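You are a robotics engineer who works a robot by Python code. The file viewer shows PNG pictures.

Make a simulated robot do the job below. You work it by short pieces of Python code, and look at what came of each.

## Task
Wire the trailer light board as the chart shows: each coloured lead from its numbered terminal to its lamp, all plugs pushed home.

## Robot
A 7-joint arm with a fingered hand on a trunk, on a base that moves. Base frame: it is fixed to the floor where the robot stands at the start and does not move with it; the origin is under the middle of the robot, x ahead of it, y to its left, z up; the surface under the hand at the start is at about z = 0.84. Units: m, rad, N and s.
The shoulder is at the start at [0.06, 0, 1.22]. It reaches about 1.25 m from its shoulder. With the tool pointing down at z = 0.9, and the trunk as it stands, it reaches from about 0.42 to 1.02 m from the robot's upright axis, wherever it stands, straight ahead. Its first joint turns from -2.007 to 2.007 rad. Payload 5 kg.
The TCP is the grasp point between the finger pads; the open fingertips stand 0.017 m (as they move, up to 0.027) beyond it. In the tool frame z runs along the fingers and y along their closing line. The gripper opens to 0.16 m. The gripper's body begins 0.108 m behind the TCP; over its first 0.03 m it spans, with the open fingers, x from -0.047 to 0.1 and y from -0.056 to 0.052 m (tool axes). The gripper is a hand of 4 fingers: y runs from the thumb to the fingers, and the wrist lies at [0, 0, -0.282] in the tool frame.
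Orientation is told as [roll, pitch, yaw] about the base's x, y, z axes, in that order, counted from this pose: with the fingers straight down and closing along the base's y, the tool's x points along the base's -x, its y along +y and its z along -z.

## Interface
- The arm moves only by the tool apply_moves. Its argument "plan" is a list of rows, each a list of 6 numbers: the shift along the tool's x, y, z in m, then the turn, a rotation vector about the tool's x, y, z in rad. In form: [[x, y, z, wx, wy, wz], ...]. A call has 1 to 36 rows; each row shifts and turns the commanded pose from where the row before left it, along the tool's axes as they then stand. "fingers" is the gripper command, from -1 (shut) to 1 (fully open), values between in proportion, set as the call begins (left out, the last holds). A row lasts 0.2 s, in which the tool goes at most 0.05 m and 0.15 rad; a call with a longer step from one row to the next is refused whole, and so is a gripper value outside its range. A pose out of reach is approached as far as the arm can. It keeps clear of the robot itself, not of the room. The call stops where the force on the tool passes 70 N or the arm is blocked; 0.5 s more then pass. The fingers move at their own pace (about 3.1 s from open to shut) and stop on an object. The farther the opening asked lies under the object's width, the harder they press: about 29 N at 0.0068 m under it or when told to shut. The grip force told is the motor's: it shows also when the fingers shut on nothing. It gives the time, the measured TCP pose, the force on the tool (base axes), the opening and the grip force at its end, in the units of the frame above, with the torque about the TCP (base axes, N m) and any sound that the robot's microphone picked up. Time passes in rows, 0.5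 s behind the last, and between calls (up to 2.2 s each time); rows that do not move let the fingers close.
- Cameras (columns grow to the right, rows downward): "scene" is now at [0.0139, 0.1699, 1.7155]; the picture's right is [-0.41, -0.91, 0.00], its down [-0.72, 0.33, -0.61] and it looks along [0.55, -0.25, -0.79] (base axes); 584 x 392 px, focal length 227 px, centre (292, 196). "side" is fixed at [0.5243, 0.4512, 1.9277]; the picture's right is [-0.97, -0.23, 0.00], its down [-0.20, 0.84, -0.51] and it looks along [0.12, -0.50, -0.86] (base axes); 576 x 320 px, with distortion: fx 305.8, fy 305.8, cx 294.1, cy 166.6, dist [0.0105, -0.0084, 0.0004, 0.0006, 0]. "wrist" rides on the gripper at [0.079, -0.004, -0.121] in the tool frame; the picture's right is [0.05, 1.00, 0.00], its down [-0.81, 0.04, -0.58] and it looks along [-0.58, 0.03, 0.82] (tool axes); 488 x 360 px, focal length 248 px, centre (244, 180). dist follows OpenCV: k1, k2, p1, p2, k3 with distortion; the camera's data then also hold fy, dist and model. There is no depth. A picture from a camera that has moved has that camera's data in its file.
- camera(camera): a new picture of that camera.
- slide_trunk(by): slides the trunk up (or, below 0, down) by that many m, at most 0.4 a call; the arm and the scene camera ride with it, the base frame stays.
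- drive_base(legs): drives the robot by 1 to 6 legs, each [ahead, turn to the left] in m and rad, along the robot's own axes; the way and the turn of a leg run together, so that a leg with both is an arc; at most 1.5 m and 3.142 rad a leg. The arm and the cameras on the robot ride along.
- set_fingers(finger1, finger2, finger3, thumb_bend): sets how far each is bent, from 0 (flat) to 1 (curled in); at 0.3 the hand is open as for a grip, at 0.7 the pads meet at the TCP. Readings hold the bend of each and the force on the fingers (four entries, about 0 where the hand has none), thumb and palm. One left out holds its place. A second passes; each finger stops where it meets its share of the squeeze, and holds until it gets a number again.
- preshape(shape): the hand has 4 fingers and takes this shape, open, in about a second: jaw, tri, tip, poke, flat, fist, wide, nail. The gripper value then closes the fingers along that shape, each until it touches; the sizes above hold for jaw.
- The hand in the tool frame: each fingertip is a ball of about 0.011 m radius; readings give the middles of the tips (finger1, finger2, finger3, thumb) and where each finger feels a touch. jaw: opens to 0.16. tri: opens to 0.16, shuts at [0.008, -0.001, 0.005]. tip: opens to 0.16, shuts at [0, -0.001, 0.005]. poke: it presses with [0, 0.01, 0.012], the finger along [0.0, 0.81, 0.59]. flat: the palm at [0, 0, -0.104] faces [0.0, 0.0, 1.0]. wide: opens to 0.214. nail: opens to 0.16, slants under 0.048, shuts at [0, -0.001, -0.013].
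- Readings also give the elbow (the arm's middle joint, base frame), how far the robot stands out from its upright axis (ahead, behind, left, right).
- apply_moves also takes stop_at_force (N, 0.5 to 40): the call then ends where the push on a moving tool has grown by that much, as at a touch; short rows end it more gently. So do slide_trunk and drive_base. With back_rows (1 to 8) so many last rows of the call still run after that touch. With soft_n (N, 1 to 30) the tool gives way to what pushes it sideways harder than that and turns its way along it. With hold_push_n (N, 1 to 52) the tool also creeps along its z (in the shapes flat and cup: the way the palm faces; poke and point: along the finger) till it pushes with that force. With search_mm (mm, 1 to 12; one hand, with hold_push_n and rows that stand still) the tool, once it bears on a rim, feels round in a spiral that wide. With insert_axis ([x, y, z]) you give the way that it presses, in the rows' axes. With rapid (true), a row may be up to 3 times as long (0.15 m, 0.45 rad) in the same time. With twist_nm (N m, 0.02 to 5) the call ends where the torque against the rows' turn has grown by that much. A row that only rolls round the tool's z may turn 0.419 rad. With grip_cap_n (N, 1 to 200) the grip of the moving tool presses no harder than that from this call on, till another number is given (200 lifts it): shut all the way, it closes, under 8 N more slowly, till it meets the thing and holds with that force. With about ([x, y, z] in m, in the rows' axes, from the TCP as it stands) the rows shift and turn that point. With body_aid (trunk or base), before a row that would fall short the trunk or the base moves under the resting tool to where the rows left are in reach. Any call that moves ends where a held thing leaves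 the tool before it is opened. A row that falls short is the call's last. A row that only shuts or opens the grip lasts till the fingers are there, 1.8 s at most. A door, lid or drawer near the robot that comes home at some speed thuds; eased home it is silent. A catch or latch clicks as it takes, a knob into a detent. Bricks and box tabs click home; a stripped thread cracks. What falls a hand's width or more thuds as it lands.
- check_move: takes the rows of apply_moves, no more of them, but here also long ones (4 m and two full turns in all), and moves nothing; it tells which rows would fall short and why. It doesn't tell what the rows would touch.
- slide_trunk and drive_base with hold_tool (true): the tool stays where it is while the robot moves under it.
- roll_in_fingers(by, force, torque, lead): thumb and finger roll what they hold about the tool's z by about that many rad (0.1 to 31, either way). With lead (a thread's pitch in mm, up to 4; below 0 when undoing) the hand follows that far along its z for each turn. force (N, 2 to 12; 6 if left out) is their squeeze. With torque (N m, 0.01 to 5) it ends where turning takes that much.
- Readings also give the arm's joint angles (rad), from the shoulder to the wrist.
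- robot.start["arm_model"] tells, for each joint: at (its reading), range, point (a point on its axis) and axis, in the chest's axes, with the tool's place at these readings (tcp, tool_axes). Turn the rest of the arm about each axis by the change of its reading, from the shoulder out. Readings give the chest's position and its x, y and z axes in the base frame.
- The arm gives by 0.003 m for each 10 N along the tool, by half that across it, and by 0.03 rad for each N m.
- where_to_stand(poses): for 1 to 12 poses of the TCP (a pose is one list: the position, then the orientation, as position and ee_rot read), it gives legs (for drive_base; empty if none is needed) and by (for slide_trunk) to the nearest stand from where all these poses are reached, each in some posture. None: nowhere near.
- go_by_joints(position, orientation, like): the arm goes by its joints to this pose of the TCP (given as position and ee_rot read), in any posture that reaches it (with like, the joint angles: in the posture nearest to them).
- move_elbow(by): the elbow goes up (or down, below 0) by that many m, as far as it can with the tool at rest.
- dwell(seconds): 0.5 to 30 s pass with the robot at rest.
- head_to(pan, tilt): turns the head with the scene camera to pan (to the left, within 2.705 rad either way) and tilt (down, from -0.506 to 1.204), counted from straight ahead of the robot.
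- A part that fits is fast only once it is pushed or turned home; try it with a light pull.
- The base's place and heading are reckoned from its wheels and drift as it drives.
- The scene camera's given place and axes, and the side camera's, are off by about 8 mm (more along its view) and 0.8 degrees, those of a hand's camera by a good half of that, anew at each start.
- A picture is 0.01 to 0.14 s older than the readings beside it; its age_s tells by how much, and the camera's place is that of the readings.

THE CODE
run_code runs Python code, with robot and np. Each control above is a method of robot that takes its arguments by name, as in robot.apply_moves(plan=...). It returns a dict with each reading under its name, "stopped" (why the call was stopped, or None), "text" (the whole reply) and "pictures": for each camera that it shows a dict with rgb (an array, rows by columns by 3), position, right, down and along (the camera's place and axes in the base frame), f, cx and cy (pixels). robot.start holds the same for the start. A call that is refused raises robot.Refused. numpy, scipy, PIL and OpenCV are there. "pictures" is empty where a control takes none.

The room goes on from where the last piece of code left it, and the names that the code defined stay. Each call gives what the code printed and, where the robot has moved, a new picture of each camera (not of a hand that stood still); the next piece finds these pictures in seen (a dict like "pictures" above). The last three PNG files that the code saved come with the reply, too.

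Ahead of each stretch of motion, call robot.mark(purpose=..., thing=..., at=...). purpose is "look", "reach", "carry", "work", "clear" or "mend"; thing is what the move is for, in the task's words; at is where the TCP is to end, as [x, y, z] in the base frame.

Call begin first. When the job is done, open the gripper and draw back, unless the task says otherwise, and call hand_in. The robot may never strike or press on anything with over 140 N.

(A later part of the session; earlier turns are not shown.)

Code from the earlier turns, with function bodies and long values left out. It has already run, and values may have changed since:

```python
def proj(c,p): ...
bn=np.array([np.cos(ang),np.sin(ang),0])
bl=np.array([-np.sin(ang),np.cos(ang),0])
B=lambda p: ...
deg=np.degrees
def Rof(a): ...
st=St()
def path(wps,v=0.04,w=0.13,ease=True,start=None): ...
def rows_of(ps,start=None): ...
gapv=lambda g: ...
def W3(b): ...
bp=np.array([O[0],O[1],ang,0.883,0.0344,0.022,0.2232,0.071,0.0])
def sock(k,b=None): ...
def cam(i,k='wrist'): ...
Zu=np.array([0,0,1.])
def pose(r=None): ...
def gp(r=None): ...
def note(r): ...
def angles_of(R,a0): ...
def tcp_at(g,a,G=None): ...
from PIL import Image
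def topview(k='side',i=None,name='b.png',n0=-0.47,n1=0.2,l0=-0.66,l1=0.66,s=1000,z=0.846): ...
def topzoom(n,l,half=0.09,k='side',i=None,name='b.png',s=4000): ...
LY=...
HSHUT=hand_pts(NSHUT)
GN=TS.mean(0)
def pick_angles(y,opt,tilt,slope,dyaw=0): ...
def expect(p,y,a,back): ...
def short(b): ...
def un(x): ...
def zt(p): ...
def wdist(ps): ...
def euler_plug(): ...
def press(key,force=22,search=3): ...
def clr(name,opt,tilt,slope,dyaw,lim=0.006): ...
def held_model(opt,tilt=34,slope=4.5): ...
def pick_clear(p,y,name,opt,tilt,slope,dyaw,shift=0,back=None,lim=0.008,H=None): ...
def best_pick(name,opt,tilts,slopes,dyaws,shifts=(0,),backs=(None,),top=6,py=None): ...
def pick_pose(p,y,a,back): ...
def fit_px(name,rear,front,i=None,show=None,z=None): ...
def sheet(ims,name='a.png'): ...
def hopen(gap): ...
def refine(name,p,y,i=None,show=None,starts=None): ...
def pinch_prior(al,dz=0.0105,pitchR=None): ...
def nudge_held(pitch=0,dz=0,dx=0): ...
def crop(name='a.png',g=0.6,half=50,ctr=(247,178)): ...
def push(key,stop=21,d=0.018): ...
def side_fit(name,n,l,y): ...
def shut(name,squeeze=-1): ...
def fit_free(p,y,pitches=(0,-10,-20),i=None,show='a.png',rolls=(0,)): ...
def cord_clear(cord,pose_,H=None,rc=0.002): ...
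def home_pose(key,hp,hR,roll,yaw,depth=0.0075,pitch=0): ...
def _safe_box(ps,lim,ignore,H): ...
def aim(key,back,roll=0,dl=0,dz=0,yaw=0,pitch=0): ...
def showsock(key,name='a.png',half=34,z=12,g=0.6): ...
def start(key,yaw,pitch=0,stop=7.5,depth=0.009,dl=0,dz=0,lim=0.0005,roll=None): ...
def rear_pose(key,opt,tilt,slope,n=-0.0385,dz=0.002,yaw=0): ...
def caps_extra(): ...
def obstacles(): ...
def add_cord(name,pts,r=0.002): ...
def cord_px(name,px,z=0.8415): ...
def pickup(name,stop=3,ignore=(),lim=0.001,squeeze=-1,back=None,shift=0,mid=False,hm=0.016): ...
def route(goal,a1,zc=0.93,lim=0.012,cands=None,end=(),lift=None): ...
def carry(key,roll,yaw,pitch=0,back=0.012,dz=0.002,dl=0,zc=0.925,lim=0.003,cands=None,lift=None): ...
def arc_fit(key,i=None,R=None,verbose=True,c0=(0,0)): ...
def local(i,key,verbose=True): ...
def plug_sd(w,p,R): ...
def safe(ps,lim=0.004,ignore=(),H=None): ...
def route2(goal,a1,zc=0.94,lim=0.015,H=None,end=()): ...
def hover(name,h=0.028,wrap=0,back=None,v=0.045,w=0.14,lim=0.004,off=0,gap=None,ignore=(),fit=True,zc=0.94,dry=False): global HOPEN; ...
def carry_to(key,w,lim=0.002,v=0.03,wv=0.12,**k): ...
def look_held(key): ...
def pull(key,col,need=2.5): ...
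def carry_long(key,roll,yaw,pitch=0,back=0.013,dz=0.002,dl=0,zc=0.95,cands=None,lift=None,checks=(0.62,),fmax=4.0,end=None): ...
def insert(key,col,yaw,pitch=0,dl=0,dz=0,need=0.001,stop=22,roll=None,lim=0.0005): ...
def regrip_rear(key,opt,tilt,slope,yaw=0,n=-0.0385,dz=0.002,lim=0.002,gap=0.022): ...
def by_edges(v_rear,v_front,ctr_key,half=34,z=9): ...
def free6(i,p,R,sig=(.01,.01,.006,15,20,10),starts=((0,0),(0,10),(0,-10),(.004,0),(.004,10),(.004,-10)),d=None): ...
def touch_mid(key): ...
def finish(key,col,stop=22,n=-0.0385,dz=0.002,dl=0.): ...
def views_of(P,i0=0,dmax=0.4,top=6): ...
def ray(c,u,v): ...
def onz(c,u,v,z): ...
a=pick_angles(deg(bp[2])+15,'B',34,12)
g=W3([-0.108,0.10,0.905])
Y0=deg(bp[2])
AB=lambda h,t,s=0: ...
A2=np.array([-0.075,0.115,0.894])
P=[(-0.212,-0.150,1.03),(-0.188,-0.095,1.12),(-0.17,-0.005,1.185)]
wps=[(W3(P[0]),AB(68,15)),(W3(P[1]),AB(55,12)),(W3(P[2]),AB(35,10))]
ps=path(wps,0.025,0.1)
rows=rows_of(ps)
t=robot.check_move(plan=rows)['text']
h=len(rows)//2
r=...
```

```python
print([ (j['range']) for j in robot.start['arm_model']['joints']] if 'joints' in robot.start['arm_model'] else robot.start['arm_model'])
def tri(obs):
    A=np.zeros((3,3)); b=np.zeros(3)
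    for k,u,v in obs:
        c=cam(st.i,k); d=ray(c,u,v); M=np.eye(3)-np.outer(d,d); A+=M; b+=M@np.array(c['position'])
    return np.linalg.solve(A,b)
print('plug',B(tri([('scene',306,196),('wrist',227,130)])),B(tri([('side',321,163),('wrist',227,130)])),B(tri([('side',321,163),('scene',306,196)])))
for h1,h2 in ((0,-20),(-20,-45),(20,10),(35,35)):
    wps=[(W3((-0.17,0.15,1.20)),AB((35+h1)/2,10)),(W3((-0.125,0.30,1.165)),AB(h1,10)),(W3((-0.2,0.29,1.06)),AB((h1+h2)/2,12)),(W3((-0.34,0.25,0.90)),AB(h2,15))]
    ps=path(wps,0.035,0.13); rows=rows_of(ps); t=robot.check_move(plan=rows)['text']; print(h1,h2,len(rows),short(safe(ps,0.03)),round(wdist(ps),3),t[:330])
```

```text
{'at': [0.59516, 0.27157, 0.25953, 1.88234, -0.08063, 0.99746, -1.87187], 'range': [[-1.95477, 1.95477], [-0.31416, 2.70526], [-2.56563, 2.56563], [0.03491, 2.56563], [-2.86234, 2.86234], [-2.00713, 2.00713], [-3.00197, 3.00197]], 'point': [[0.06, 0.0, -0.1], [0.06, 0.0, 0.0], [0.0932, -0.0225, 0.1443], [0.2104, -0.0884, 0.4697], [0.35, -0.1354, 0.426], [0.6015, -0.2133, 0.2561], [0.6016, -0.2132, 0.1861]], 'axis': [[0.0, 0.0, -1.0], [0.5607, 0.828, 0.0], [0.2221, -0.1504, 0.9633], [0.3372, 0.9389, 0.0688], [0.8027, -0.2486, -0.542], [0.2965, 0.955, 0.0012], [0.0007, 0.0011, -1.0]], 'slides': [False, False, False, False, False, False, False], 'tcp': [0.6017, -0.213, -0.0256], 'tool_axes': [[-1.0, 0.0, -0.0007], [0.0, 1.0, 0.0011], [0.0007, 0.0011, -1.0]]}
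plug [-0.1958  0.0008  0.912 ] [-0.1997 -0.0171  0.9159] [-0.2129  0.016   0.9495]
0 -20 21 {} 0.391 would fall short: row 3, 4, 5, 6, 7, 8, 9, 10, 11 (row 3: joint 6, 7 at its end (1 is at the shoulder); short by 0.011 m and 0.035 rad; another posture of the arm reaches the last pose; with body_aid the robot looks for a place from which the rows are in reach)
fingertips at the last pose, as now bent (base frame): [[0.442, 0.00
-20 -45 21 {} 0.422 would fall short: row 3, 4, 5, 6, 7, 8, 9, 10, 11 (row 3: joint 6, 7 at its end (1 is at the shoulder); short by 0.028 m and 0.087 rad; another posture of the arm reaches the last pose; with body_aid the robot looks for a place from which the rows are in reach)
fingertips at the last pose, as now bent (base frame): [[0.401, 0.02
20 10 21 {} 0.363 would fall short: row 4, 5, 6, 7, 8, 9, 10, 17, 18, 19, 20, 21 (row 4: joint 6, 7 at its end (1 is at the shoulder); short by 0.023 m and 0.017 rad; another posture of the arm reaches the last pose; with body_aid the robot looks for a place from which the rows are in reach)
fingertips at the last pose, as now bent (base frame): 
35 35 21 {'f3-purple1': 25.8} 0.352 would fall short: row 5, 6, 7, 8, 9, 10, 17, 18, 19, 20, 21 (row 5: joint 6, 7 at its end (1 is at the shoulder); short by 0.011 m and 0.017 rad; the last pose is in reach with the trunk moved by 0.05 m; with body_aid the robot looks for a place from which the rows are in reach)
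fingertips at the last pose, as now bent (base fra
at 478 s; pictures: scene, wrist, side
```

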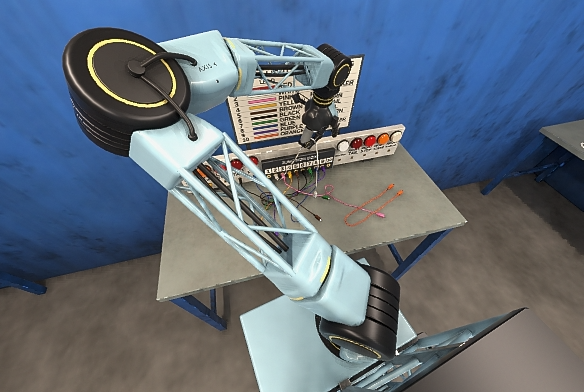

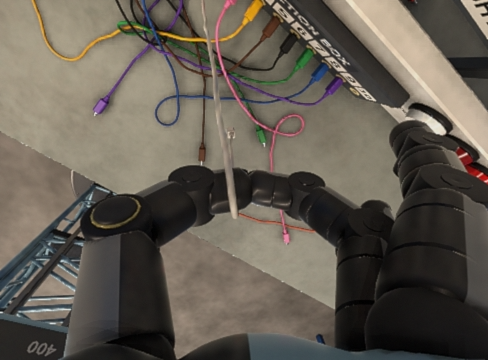

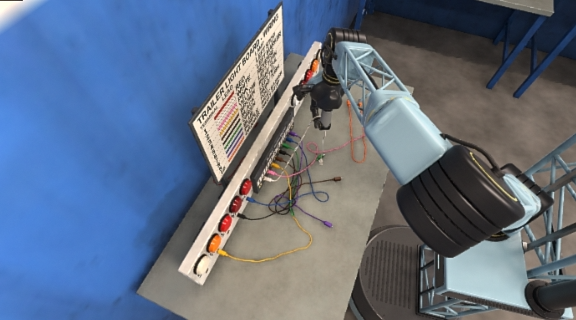

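```python
def lay(h0,t0,s0,h1,t1,s1,h2,t2,s2=0):
    return [(W3((-0.165,0.10,1.19)),AB(h0,t0,s0)),(W3((-0.12,0.29,1.165)),AB(h1,t1,s1)),(W3((-0.19,0.30,1.05)),AB((h1+h2)/2,(t1+t2)/2,(s1+s2)/2)),(W3((-0.32,0.26,0.90)),AB(h2,t2,s2))]
for prm in ((35,30,0,15,42,0,-20,25),(30,30,10,0,42,10,-30,25),(40,25,-10,25,40,-10,-20,25),(50,10,0,50,25,0,-20,20),(25,35,15,-15,45,15,-45,25)):
    ps=path(lay(*prm),0.035,0.13); rows=rows_of(ps); t=robot.check_move(plan=rows)['text']; print(prm,len(rows),short(safe(ps,0.03)),round(wdist(ps),3),t.split('\n')[0][:170])
```

```text
(35, 30, 0, 15, 42, 0, -20, 25) 21 {'f3-table': 27.2} 0.392 would fall short: row 7, 8, 9, 10, 11, 12, 13, 18, 19, 20 (row 7: joint 7 at its end (1 is at the shoulder); short by 0.024 m and 0.035 rad; another posture of the arm re
(30, 30, 10, 0, 42, 10, -30, 25) 21 {'f3-table': 27.2} 0.411 would fall short: row 6, 7, 8, 9, 10, 11, 12, 17, 18, 19, 20 (row 6: joint 7 at its end (1 is at the shoulder); short by 0.027 m and 0.07 rad; another posture of the arm 
(40, 25, -10, 25, 40, -10, -20, 25) 21 {'f3-table': 27.2} 0.392 would fall short: row 7, 8, 9, 10, 11, 12, 13, 14, 15, 16 (row 7: joint 7 at its end (1 is at the shoulder); short by 0.031 m and 0.052 rad; another posture of the arm re
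(50, 10, 0, 50, 25, 0, -20, 20) 22 {'f3-table': 29.3} 0.402 would fall short: row 9, 10, 11, 12, 13, 14, 15, 16, 17, 18, 19, 20, 21 (row 9: joint 7 at its end (1 is at the shoulder); short by 0.012 m and 0.017 rad; another posture
(25, 35, 15, -15, 45, 15, -45, 25) 22 {'f3-table': 27.2} 0.424 every row is in reach
at 483 s; pictures: scene, wrist, side
```

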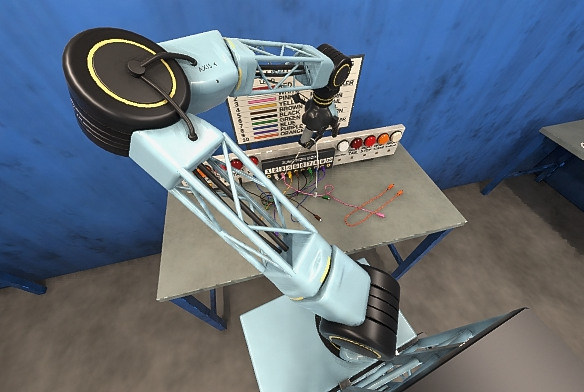

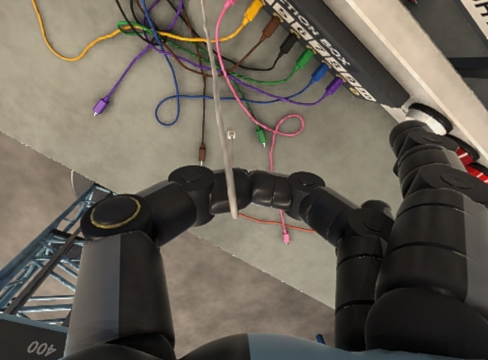

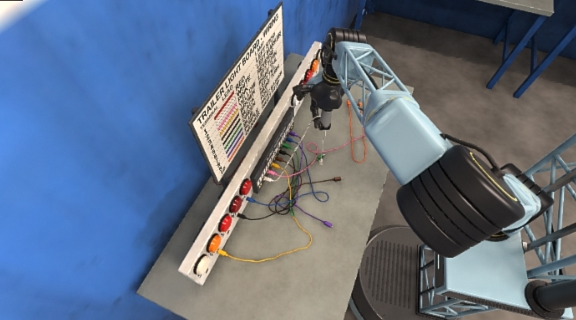

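```python
wps=[(W3((-0.16,0.10,1.19)),AB(25,35,15)),(W3((-0.122,0.27,1.175)),AB(-12,45,15)),(W3((-0.115,0.318,1.13)),AB(-20,42,12)),(W3((-0.215,0.30,1.02)),AB(-33,34,6)),(W3((-0.345,0.26,0.905)),AB(-45,25,0))]
print([round(np.linalg.norm(B(p)-A2),3) for p,_ in wps])
ps=path(wps,0.026,0.11); rows=rows_of(ps); t=robot.check_move(plan=rows)['text']; print(len(rows),short(safe(ps,0.03)),wdist(ps),t[:300])
if not t.startswith('every'): raise SystemExit
robot.mark(purpose='carry',thing=st.thing,at=[float(x) for x in ps[-1][0]])
r=robot.apply_moves(plan=rows+[[0.]*6]); st.a=np.array(wps[-1][1]); note(r); topview()
Image.fromarray(cam(st.i,'side')['rgb']).crop((180,150,380,300)).resize((1200,900),Image.BICUBIC).save('c.png')
```

```text
[np.float64(0.308), np.float64(0.324), np.float64(0.314), np.float64(0.264), np.float64(0.307)]
30 {} 0.4208347262231776 every row is in reach
fingertips at the last pose, as now bent (base frame): [[0.398, 0.038, 0.909], [0.453, 0.114, 0.905], [0.367, 0.083, 0.884], [0.466, 0.124, 0.906]]
[177] t 492.5 stop None | G [0.4618 0.1185 0.9054] B [-0.3443  0.2602  0.9054] angerr [-0.14 -0.28  0.01] read-cam [-1.   2.8  1.3] F [0.0, -0.9, 0.3] M [0.0, -0.03, -0.01] gap 0.0002 gf 28.8 ff [0.0, 0.1, 0.1, 0.0, 0.1, 0.0]
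    q [-1.286, 0.812, -0.803, 2.424, 0.567, 0.213, 2.621] elb [0.198, 0.3584, 1.5373]
at 494 s; pictures: scene, wrist, side, b.png, c.png
```

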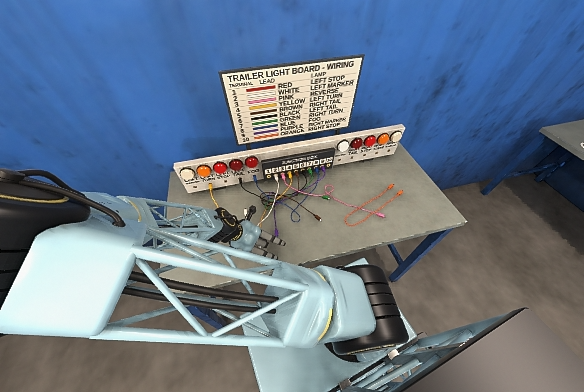

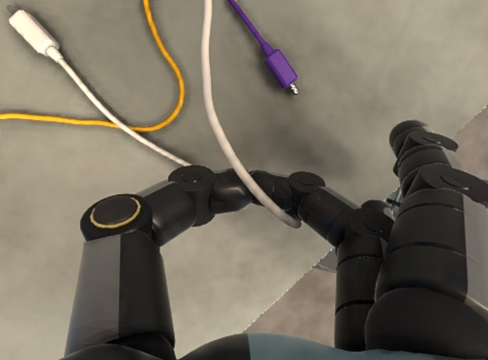

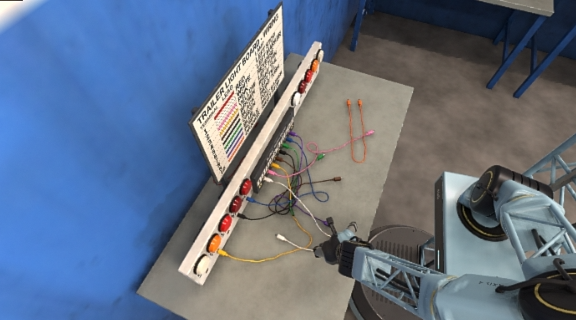

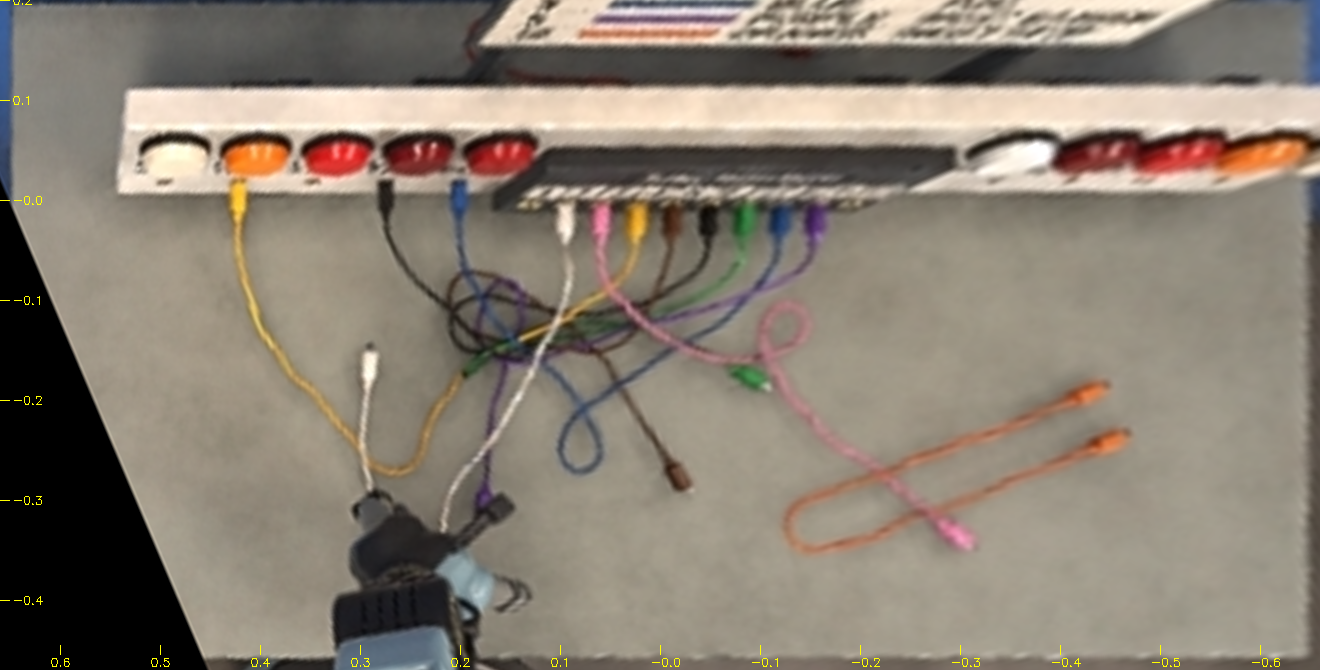

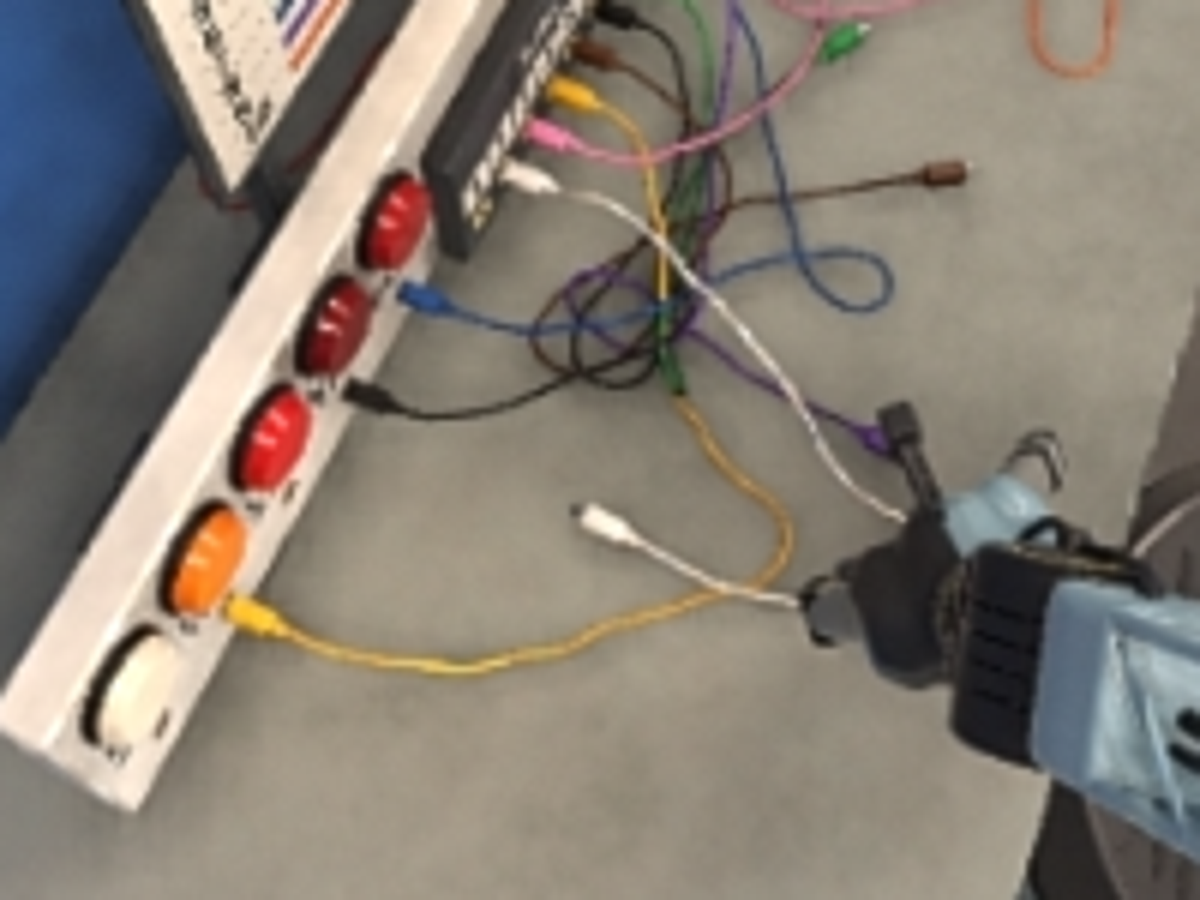

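```python
side_fit('white2',-0.171,0.291,-12)
g=W3((-0.335,0.245,0.94)); a=AB(-35,27,0); ps=path([(g,a)],0.015,0.1)
robot.mark(purpose='clear',thing=st.thing,at=tcp_at(g,a))
r=robot.apply_moves(plan=[[0.]*6]*7+rows_of(ps)+[[0.]*6],fingers=gapv(0.085)); st.a=a; note(r); topzoom(-0.24,0.26,half=0.15,s=2600)
hp,hR=st.hp,st.hR
for roll in (0,-6,-10,-16):
  for yaw in (-2,-4.5):
    p,R=home_pose('LMARK',hp,hR,roll,yaw,depth=0.005); print(roll,yaw,short(safe([(p,R)],0.012,(),HSHUT)))
for tilt,slope in ((42,0),(42,8),(42,14),(48,8)):
    g,a=rear_pose('LMARK','B',tilt,slope,n=-0.03,yaw=-1.5); print('rear',tilt,slope,short(safe([(g-Rof(a)@GN,Rof(a))],0.012,(),HSHUT)))
```

```text
[178] t 498.9 stop None | G [0.4674 0.1027 0.9388] B [-0.3361  0.2455  0.9388] angerr [-0.06  0.17  0.11] read-cam [-0.8  1.2 -0. ] F [-0.7, 0.7, -0.3] M [0.0, -0.02, -0.03] gap 0.0839 gf 0.0 ff [0.0, 0.1, 0.0, 0.0, 0.0, 0.1]
    q [-1.309, 0.73, -0.859, 2.487, 0.471, 0.126, 2.501] elb [0.1817, 0.335, 1.5685]
0 -2 {'f1-board': 1.3, 'f1-lampsL': 0.5, 'cam-board': 8.9, 'cam-lampsL': 8.6}
0 -4.5 {'f1-board': 6.8, 'f1-lampsL': 3.6, 'cam-board': 8.7, 'cam-lampsL': 8.7}
-6 -2 {'f1-board': 1.1, 'f1-lampsL': -3.3, 'cam-board': 7.1, 'cam-lampsL': 11.8}
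-6 -4.5 {'f1-board': 6.5, 'f1-lampsL': -0.7, 'cam-board': 6.5}
-10 -2 {'f1-board': 1.0, 'f1-lampsL': -6.2, 'cam-board': 5.2}
-10 -4.5 {'f1-board': 6.2, 'f1-lampsL': -2.5, 'cam-board': 4.3}
-16 -2 {'f1-board': 0.8, 'f1-lampsL': -11.0, 'cam-board': 2.7}
-16 -4.5 {'f1-board': 5.7, 'f1-lampsL': -7.2, 'cam-board': 1.6}
rear 42 0 {'f1-board': 8.5, 'cam-lampsL': 10.7}
rear 42 8 {'f1-board': 8.3, 'f1-lampsL': 6.3}
rear 42 14 {'f1-board': 8.1, 'f1-lampsL': 0.1}
rear 48 8 {'f1-board': 11.4, 'f1-lampsL': 11.3}
at 499 s; pictures: scene, wrist, side, b.png
```

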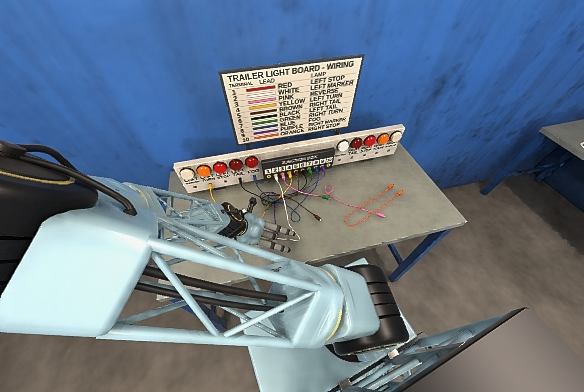

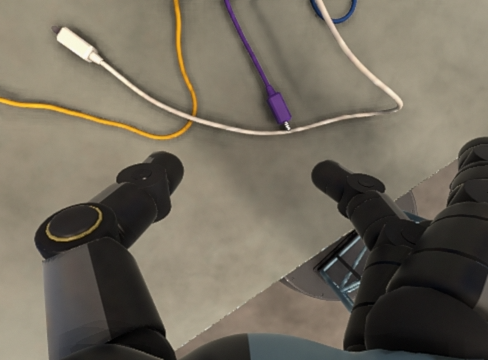

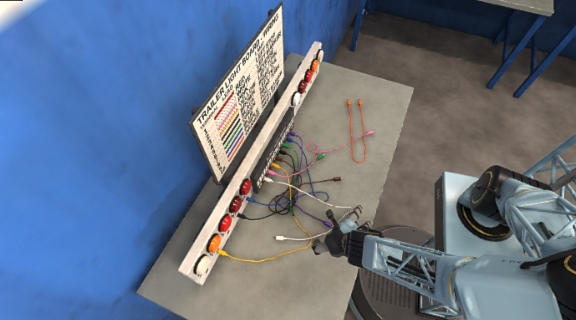

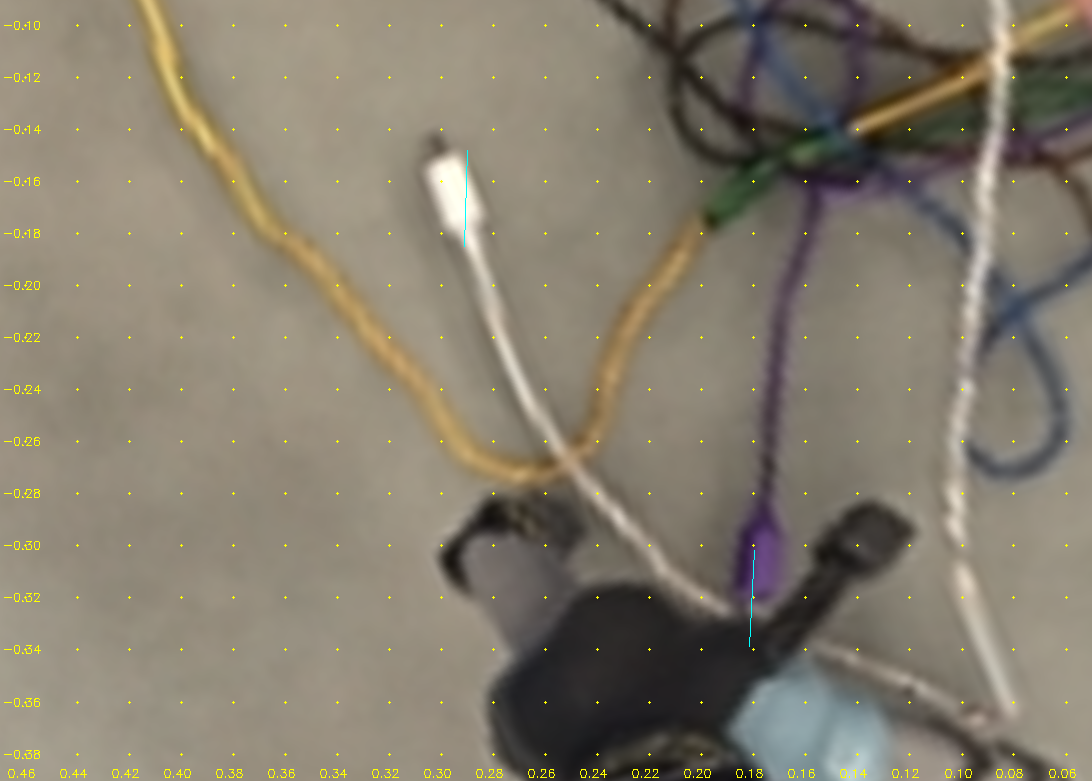

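```python
fit_px('white2',(94,56),(62,34)); 
st.thing="white lead's second plug"; st.pick=dict(opt='B',tilt=39,slope=7,dyaw=0)
print(LY['white2'], short(pick_clear(*LY['white2'],'white2','B',39,7,0,lim=0.012,H=hopen(0.021))))
```

```text
white2 B [-0.1674  0.2956  0.8462] yaw 9.9 cost 7905 moved mm [3.6 4.6 0. ]
(array([0.6422, 0.1233, 0.8462]), np.float64(9.853712590496043)) {'f3-table': 9.8}
at 499 s; pictures: none, as the robot has not moved
```

```python
HOPEN=hopen(0.021); hover('white2',zc=0.93,gap=0.021)
```

```text
tool yaw -225.0 -> -171.0
via (0.5, 0.5, 0) wrist dist 0.396 {}
[179] t 501.1 stop None | G [0.6335 0.1218 0.882 ] B [-0.1758  0.2927  0.882 ] angerr [ 0.29 -0.02 -0.21] read-cam [-0.2  0.8  0.6] F [-1.1, -0.4, 0.5] M [0.03, -0.01, -0.02] gap 0.0209 gf 0.0 ff [0.1, 0.0, 0.1, 0.0, 0.0, 0.1]
    q [-0.923, 0.911, -0.646, 2.372, -0.091, -0.604, 2.117] elb [0.332, 0.3183, 1.4943]
    ['mean force: [0.12, -0.29, -0.37]']
white2 B [-0.168   0.296   0.8462] yaw 10.4 cost 8679 moved mm [-0.6  0.4  0. ]
at 501 s; pictures: scene, wrist, side, a.png
```

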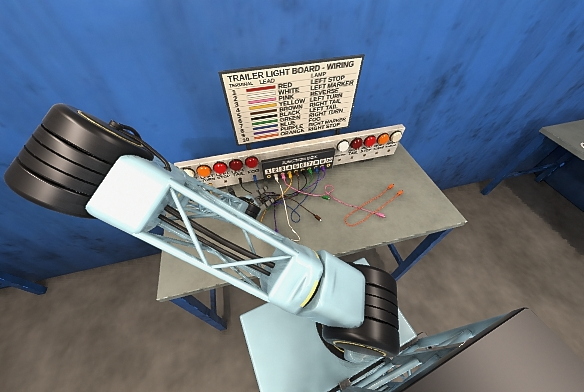

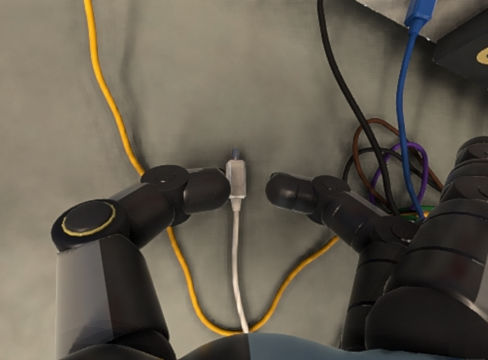

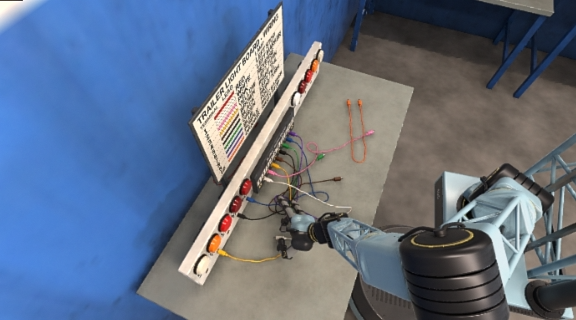

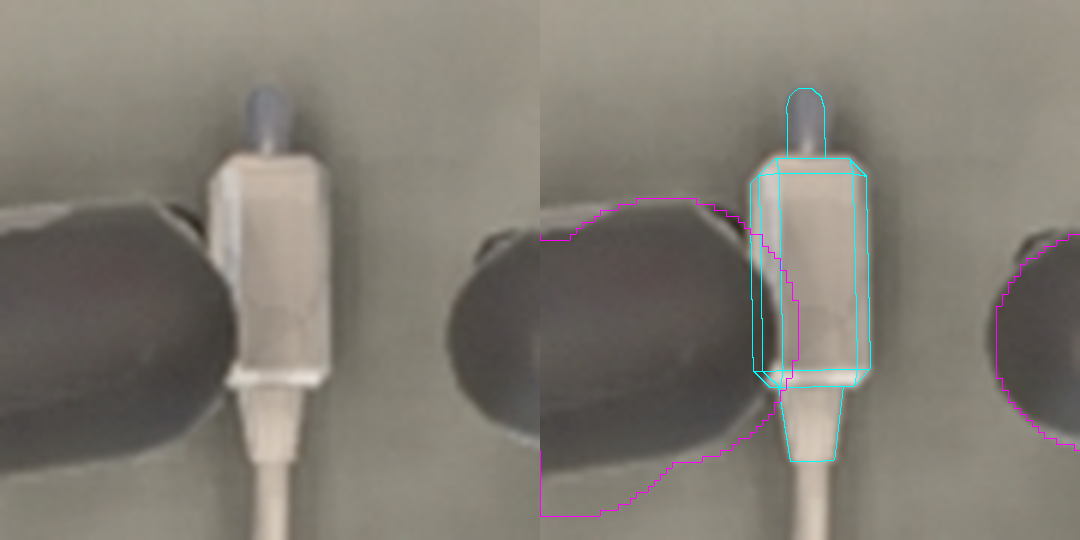

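```python
pickup('white2',back=0.0085)
```

```text
[180] t 503.6 stop stopped in row 7: the force on the tool changed by as much as was asked; the commanded pose now lies on the row's line, as far along as the tool got | G [0.6331 0.1216 0.8566] B [-0.1761  0.2924  0.8566] angerr [-0.07  0.1   0.24] read-cam [-1.5  1.4  1.1] F [0.1, 1.0, 1.8] M [-0.04, 0.02, 0.0] gap 0.0206 gf 0.0 ff [0.0, 0.0, 0.1, 0.0, 0.8, 0.0]
    q [-0.908, 0.97, -0.618, 2.356, -0.07, -0.648, 2.107] elb [0.3437, 0.3251, 1.4677]
    ['touch: [-, -, -, [-0.0079, -0.0245, -0.0021]]', "stopped in row 7: the force on the tool changed by as much as was asked; the commanded pose now lies on the row's line, as far along as the tool got"]
   tip heights mm [60.2 20.4 26.  14. ] touch z [None, None, None, 0.8394] zt 0.8397 off along,across mm -0.3 -0.6
[181] t 507.4 stop None | G [0.6338 0.1221 0.8577] B [-0.1755  0.293   0.8577] angerr [-0.11 -0.02  0.16] read-cam [-1.   0.9 -0. ] F [-0.3, -2.0, 2.2] M [-0.02, -0.01, 0.05] gap 0.1304 gf 25.5 ff [0.0, 27.1, 0.0, 0.1, 24.5, 0.0]
    q [-0.906, 0.969, -0.618, 2.358, -0.072, -0.648, 2.107] elb [0.3482, 0.3228, 1.469]
    ['mean force: [-0.35, -1.51, 2.93]', 'touch: [-, [0.0002, 0.0053, -0.0057], -, [-0.0031, -0.0084, -0.005]]']
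   tips [-0.0001, 0.0119, -0.012] [0.0001, -0.0166, -0.0132] behind centre mm 8.0
held: shift mm [2.6 0.3 0.2] rot [0.5 0.2 0.7] cost 31326 [37673, 36221, 42969, 40855, 46470] tips mid in plug mm [-10.6   1.   10.1]
   plug roll,pitch,yaw [-6.6  0.3 11.3] pinch square to 10.4
at 507 s; pictures: scene, wrist, side, a.png
```

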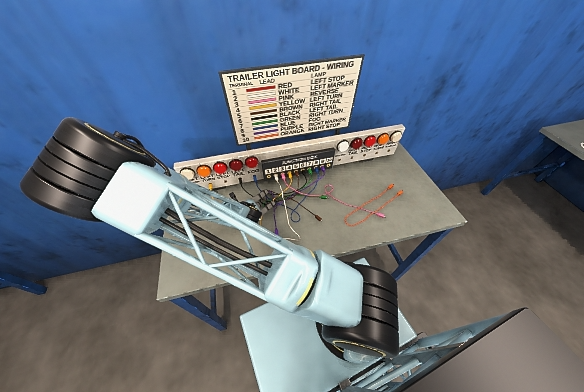

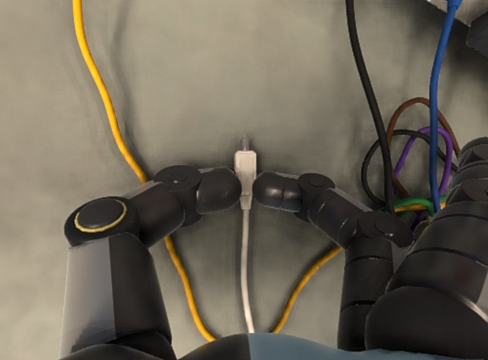

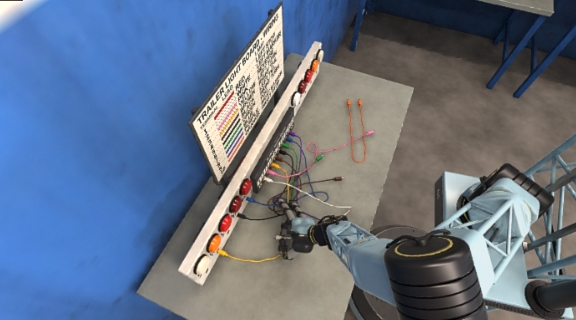

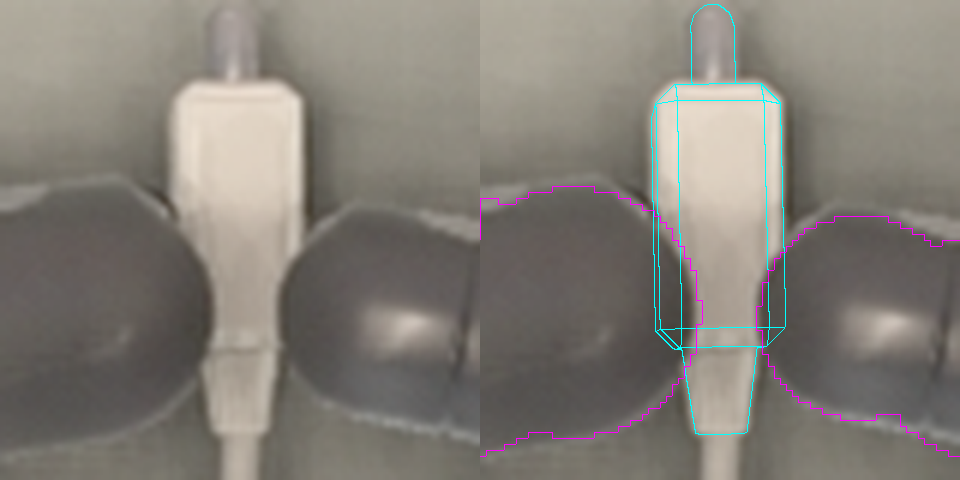

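```python
g,a=aim('LMARK',0.014,roll=-1,yaw=-4.5,dz=0.001); print(a, st.a)
for prm in ((-45,33,5,-55,36,10),(-35,25,10,-45,35,15),(-50,40,10,-55,45,15)):
    h1,t1,s1,h2,t2,s2=prm
    wpsW=[(W3((-0.185,0.27,0.95)),AB(0,37,5)),(W3((-0.27,0.15,1.08)),AB(h1,t1,s1)),(W3((-0.275,0.16,1.19)),AB(h2,t2,s2)),(W3((-0.17,0.38,1.15)),AB(-28,42,12)),(W3((-0.08,0.495,0.98)),AB(-10,40,4)),(g-bn*0.022+Zu*0.006,a),(g,a)]
    ps=path(wpsW,0.045,0.14); rows=rows_of(ps); t=robot.check_move(plan=rows)['text']; print(prm,len(rows),short(safe(ps[2:],0.01)),round(wdist(ps),3),t.split('\n')[0][:200])
    if t.startswith('every'): break
```

```text
[-195.82    -39.1272    2.4265    3.    ] [-170.3415  -39.        7.9505    3.    ]
(-45, 33, 5, -55, 36, 10) 26 {} 0.407 every row is in reach
at 507 s; pictures: scene, wrist, side
```

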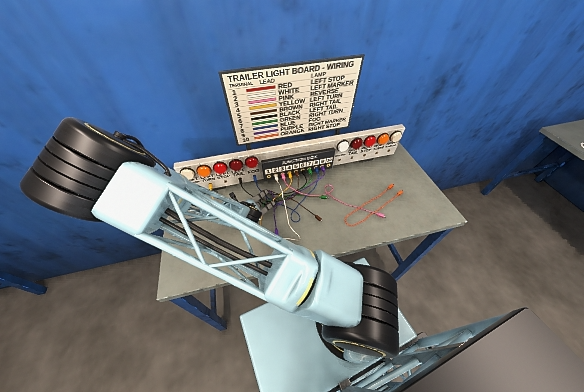

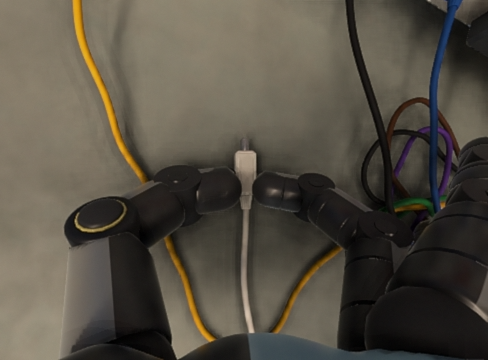

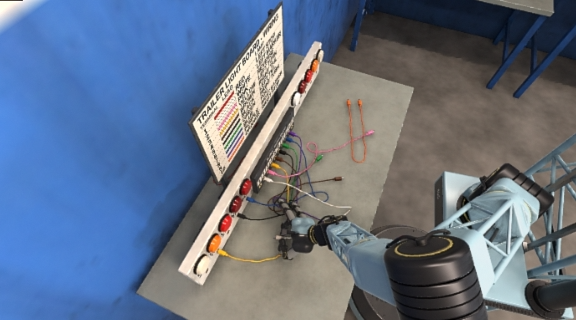

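```python
ps=path(wpsW[:4],0.04,0.13); rows=rows_of(ps); t=robot.check_move(plan=rows)['text']
if not t.startswith('every'): print(t); raise SystemExit
robot.mark(purpose='carry',thing=st.thing,at=tcp_at(g,a))
r=robot.apply_moves(plan=rows); st.a=np.array(wpsW[3][1]); note(r); topview()
Image.fromarray(cam(st.i,'side')['rgb']).crop((180,130,400,300)).resize((1100,850),Image.BICUBIC).save('c.png')
```

```text
[182] t 511.9 stop None | G [0.6543 0.207  1.1504] B [-0.1697  0.3802  1.1504] angerr [-0.17 -0.12 -0.14] read-cam [-2.1  0.8  0.3] F [-0.1, -0.6, -0.3] M [-0.01, 0.01, 0.0] gap 0.1308 gf 24.6 ff [0.0, 25.3, 0.0, 0.0, 23.8, 0.0]
    q [-1.621, 0.986, -1.388, 1.932, 0.26, 0.813, 2.461] elb [0.0794, 0.4236, 1.4871]
    ['touch: [-, [-0.0007, 0.0046, -0.004], -, [-0.0022, -0.0083, -0.0043]]']
at 512 s; pictures: scene, wrist, side, b.png, c.png
```

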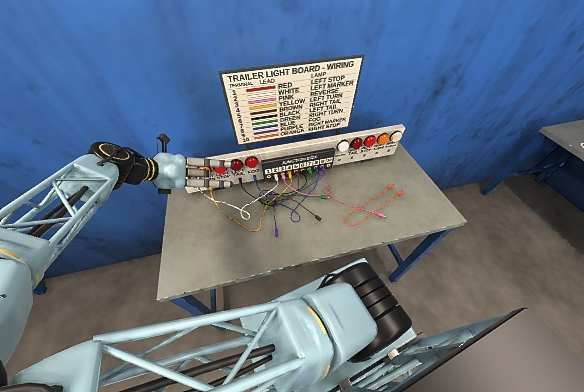

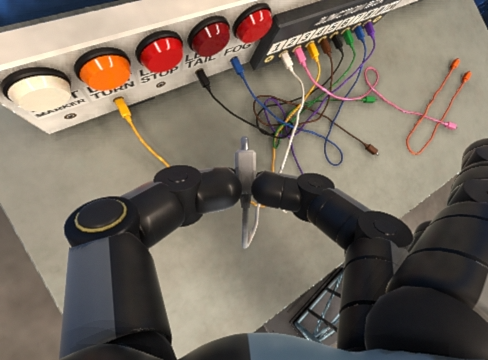

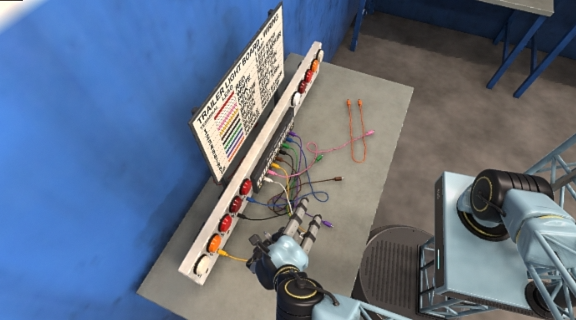

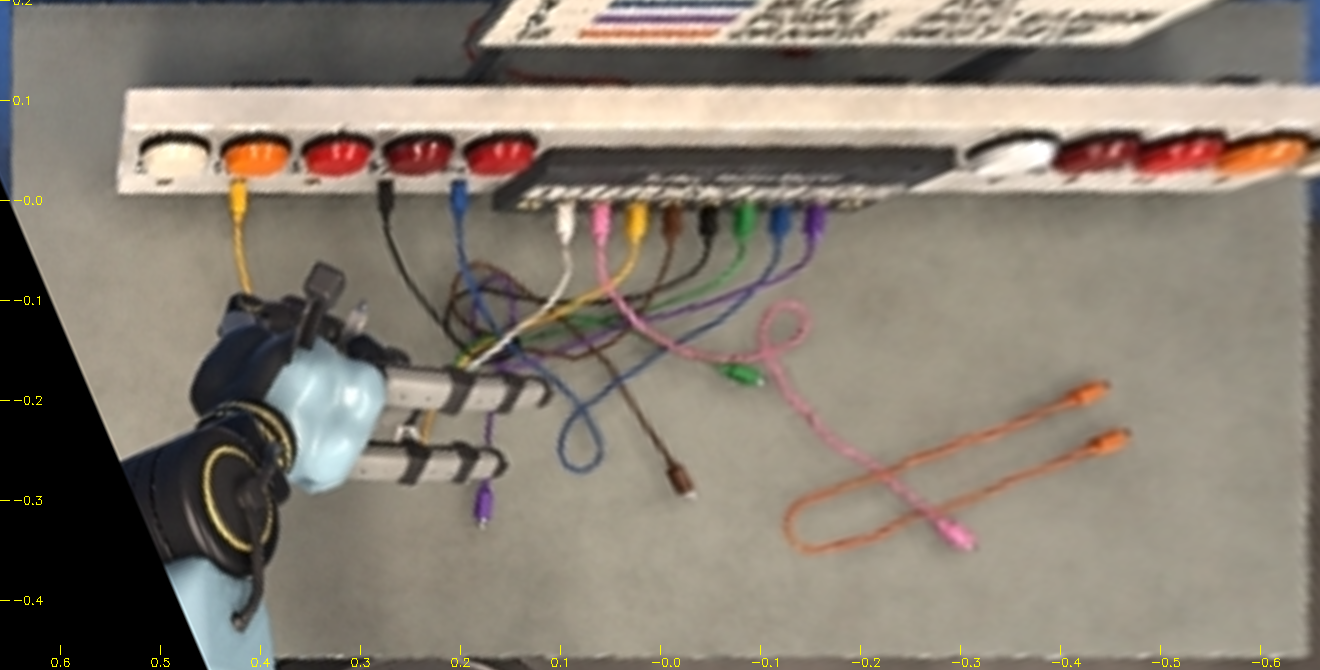

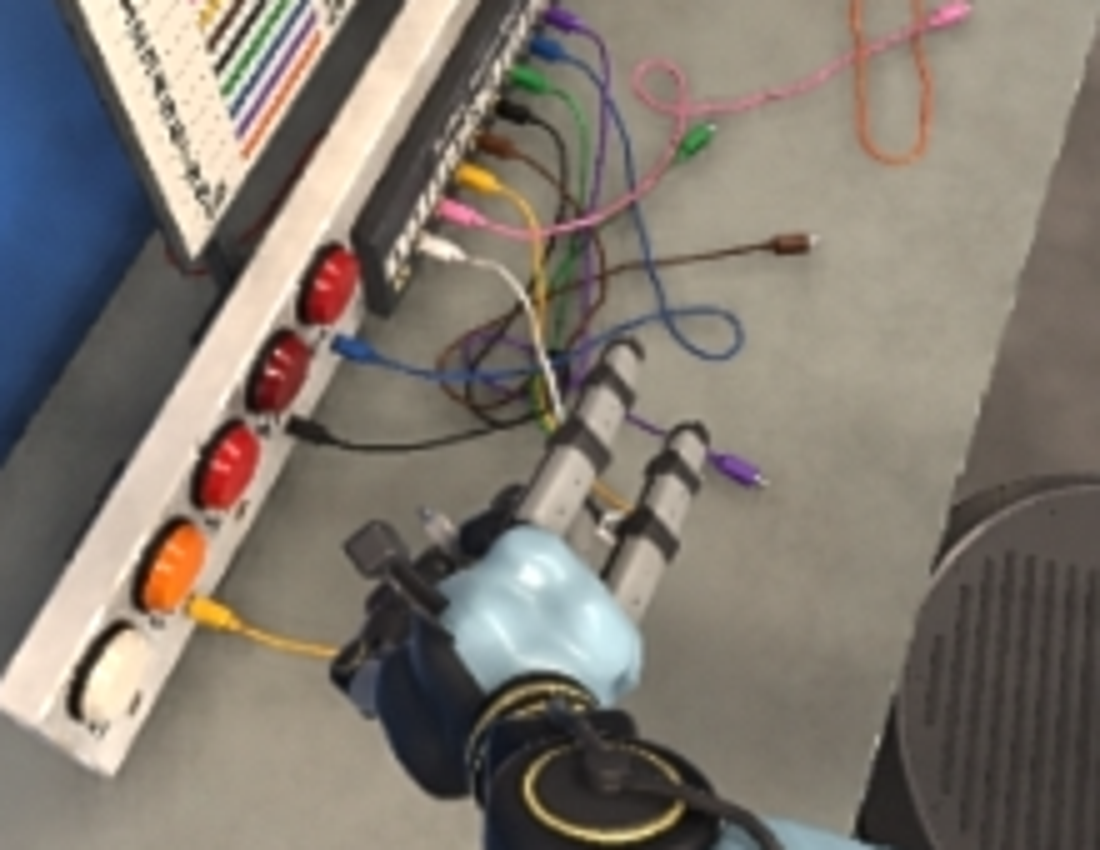

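```python
ps=path(wpsW[4:],0.04,0.13); rows=rows_of(ps); t=robot.check_move(plan=rows)['text']; bad=safe(ps,0.004)
if bad or not t.startswith('every'): print(t,bad); raise SystemExit
r=robot.apply_moves(plan=rows+[[0.]*6]*2); st.a=np.array(wpsW[-1][1]); note(r); look_held('LMARK'); topview()
```

```text
[183] t 515.0 stop None | G [0.8272 0.2968 0.8933] B [-0.0148  0.4982  0.8933] angerr [ 0.22 -0.08  0.01] read-cam [-0.3  1.1  0.1] F [0.8, 0.9, 0.3] M [0.0, 0.0, -0.01] gap 0.1308 gf 24.2 ff [0.0, 25.3, 0.0, 0.1, 23.6, 0.0]
    q [-1.148, 1.131, -0.833, 1.714, 0.476, 0.208, 2.215] elb [0.2776, 0.4091, 1.404]
    ['mean force: [0.34, 0.33, -0.05]', 'touch: [-, [-0.0016, 0.0049, -0.004], -, [-0.0019, -0.0085, -0.0037]]']
   arc LMARK l,z mm [-0.7 -4.2] R 8.25 inliers 53 of 60
held: shift mm [ 0.6  0.2 -0.2] rot [-1.3 -0.5  0.2] cost 36974 [38092, 38096, 38066] tips mid in plug mm [-10.7   0.6  10. ]
pin tip from LMARK: n -14.1 l -1.6 z 3.1 mm; roll,pitch,yaw [-2.1 -0.5 -4.2]
at 515 s; pictures: scene, wrist, side, a.png, b.png
```

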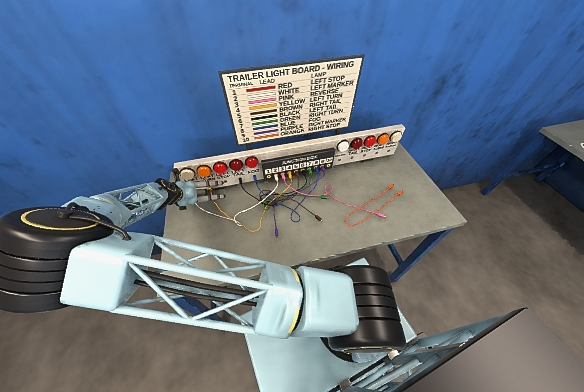

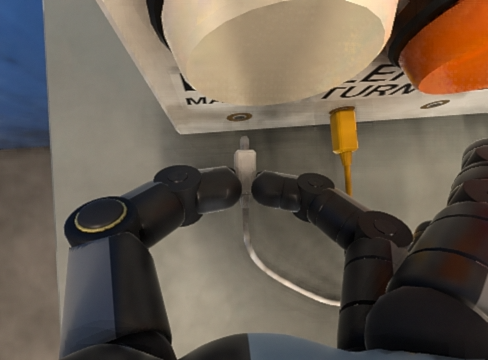

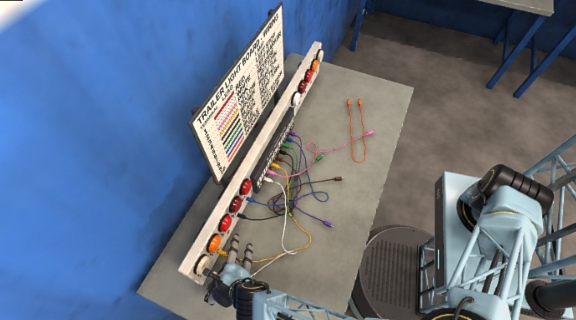

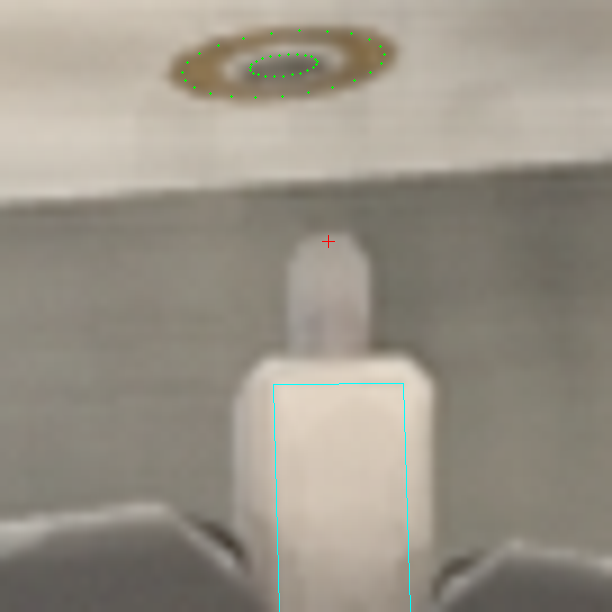

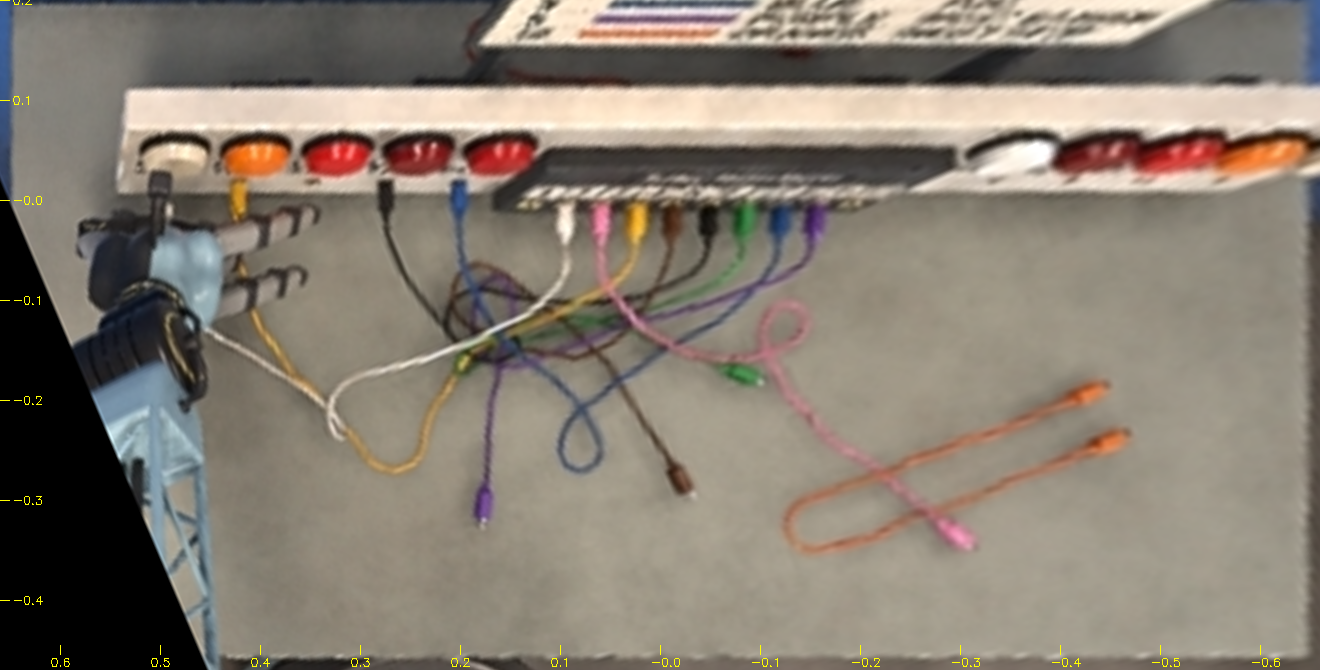

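```python
for i in (st.i-1,st.i-2,st.i):
    print(i,B(np.array(cam(i)['position'])))
    for k in ('LMARK','LSTOP'): arc_fit(k,i)
# apparent ring width gives the range
c=cam(st.i); s=sock('LMARK'); print(np.linalg.norm(s-np.array(c['position'])), proj(c,s+bl*0.00825)-proj(c,s-bl*0.00825), 228/9)
for i in range(60,108):
    try:
        c=cam(i); b=B(np.array(c['position']))
        if b[1]>0.25 and b[2]<1.0 and b[0]>-0.25:
            rr=[(k,arc_fit(k,i,verbose=False)) for k in ('LMARK','LTURN','LSTOP')]
            print(i,b.round(3),[(k,(x[0]*1e3).round(1).tolist(),int(x[1])) for k,x in rr if x and x[1]>25])
    except Exception as e: pass
```

```text
182 [-0.1891  0.4427  1.2999]
   arc LMARK l,z mm [0.9 0. ] R 8.25 inliers 23 of 33
   arc LSTOP l,z mm [ 0.8 -0. ] R 8.25 inliers 18 of 27
181 [-0.1905  0.3215  1.0027]
   arc: too few points 0
   arc: too few points 0
183 [-0.0517  0.5188  1.0509]
   arc LMARK l,z mm [-0.7 -4.2] R 8.25 inliers 53 of 60
   arc LSTOP l,z mm [-4.  -4.2] R 8.25 inliers 33 of 36
0.16589724424400792 [-25.2627   1.6109] 25.333333333333332
60 [-0.066  0.487  0.995] [('LMARK', [0.8, 0.7], 44), ('LSTOP', [2.0, 1.0], 72)]
61 [-0.087  0.499  0.993] [('LSTOP', [-1.3, -2.8], 63)]
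98 [-0.197  0.284  0.932] []
99 [-0.149  0.287  0.89 ] []
100 [-0.15   0.285  0.889] []
101 [-0.181  0.27   0.967] []
102 [-0.161  0.266  0.961] []
103 [-0.184  0.269  0.922] []
104 [-0.185  0.269  0.922] []
105 [-0.177  0.271  0.921] []
106 [-0.18   0.268  0.923] []
107 [-0.201  0.265  0.994] [('LMARK', [1.2, -1.2], 50), ('LSTOP', [0.7, -1.1], 41)]
at 515 s; pictures: none, as the robot has not moved
```

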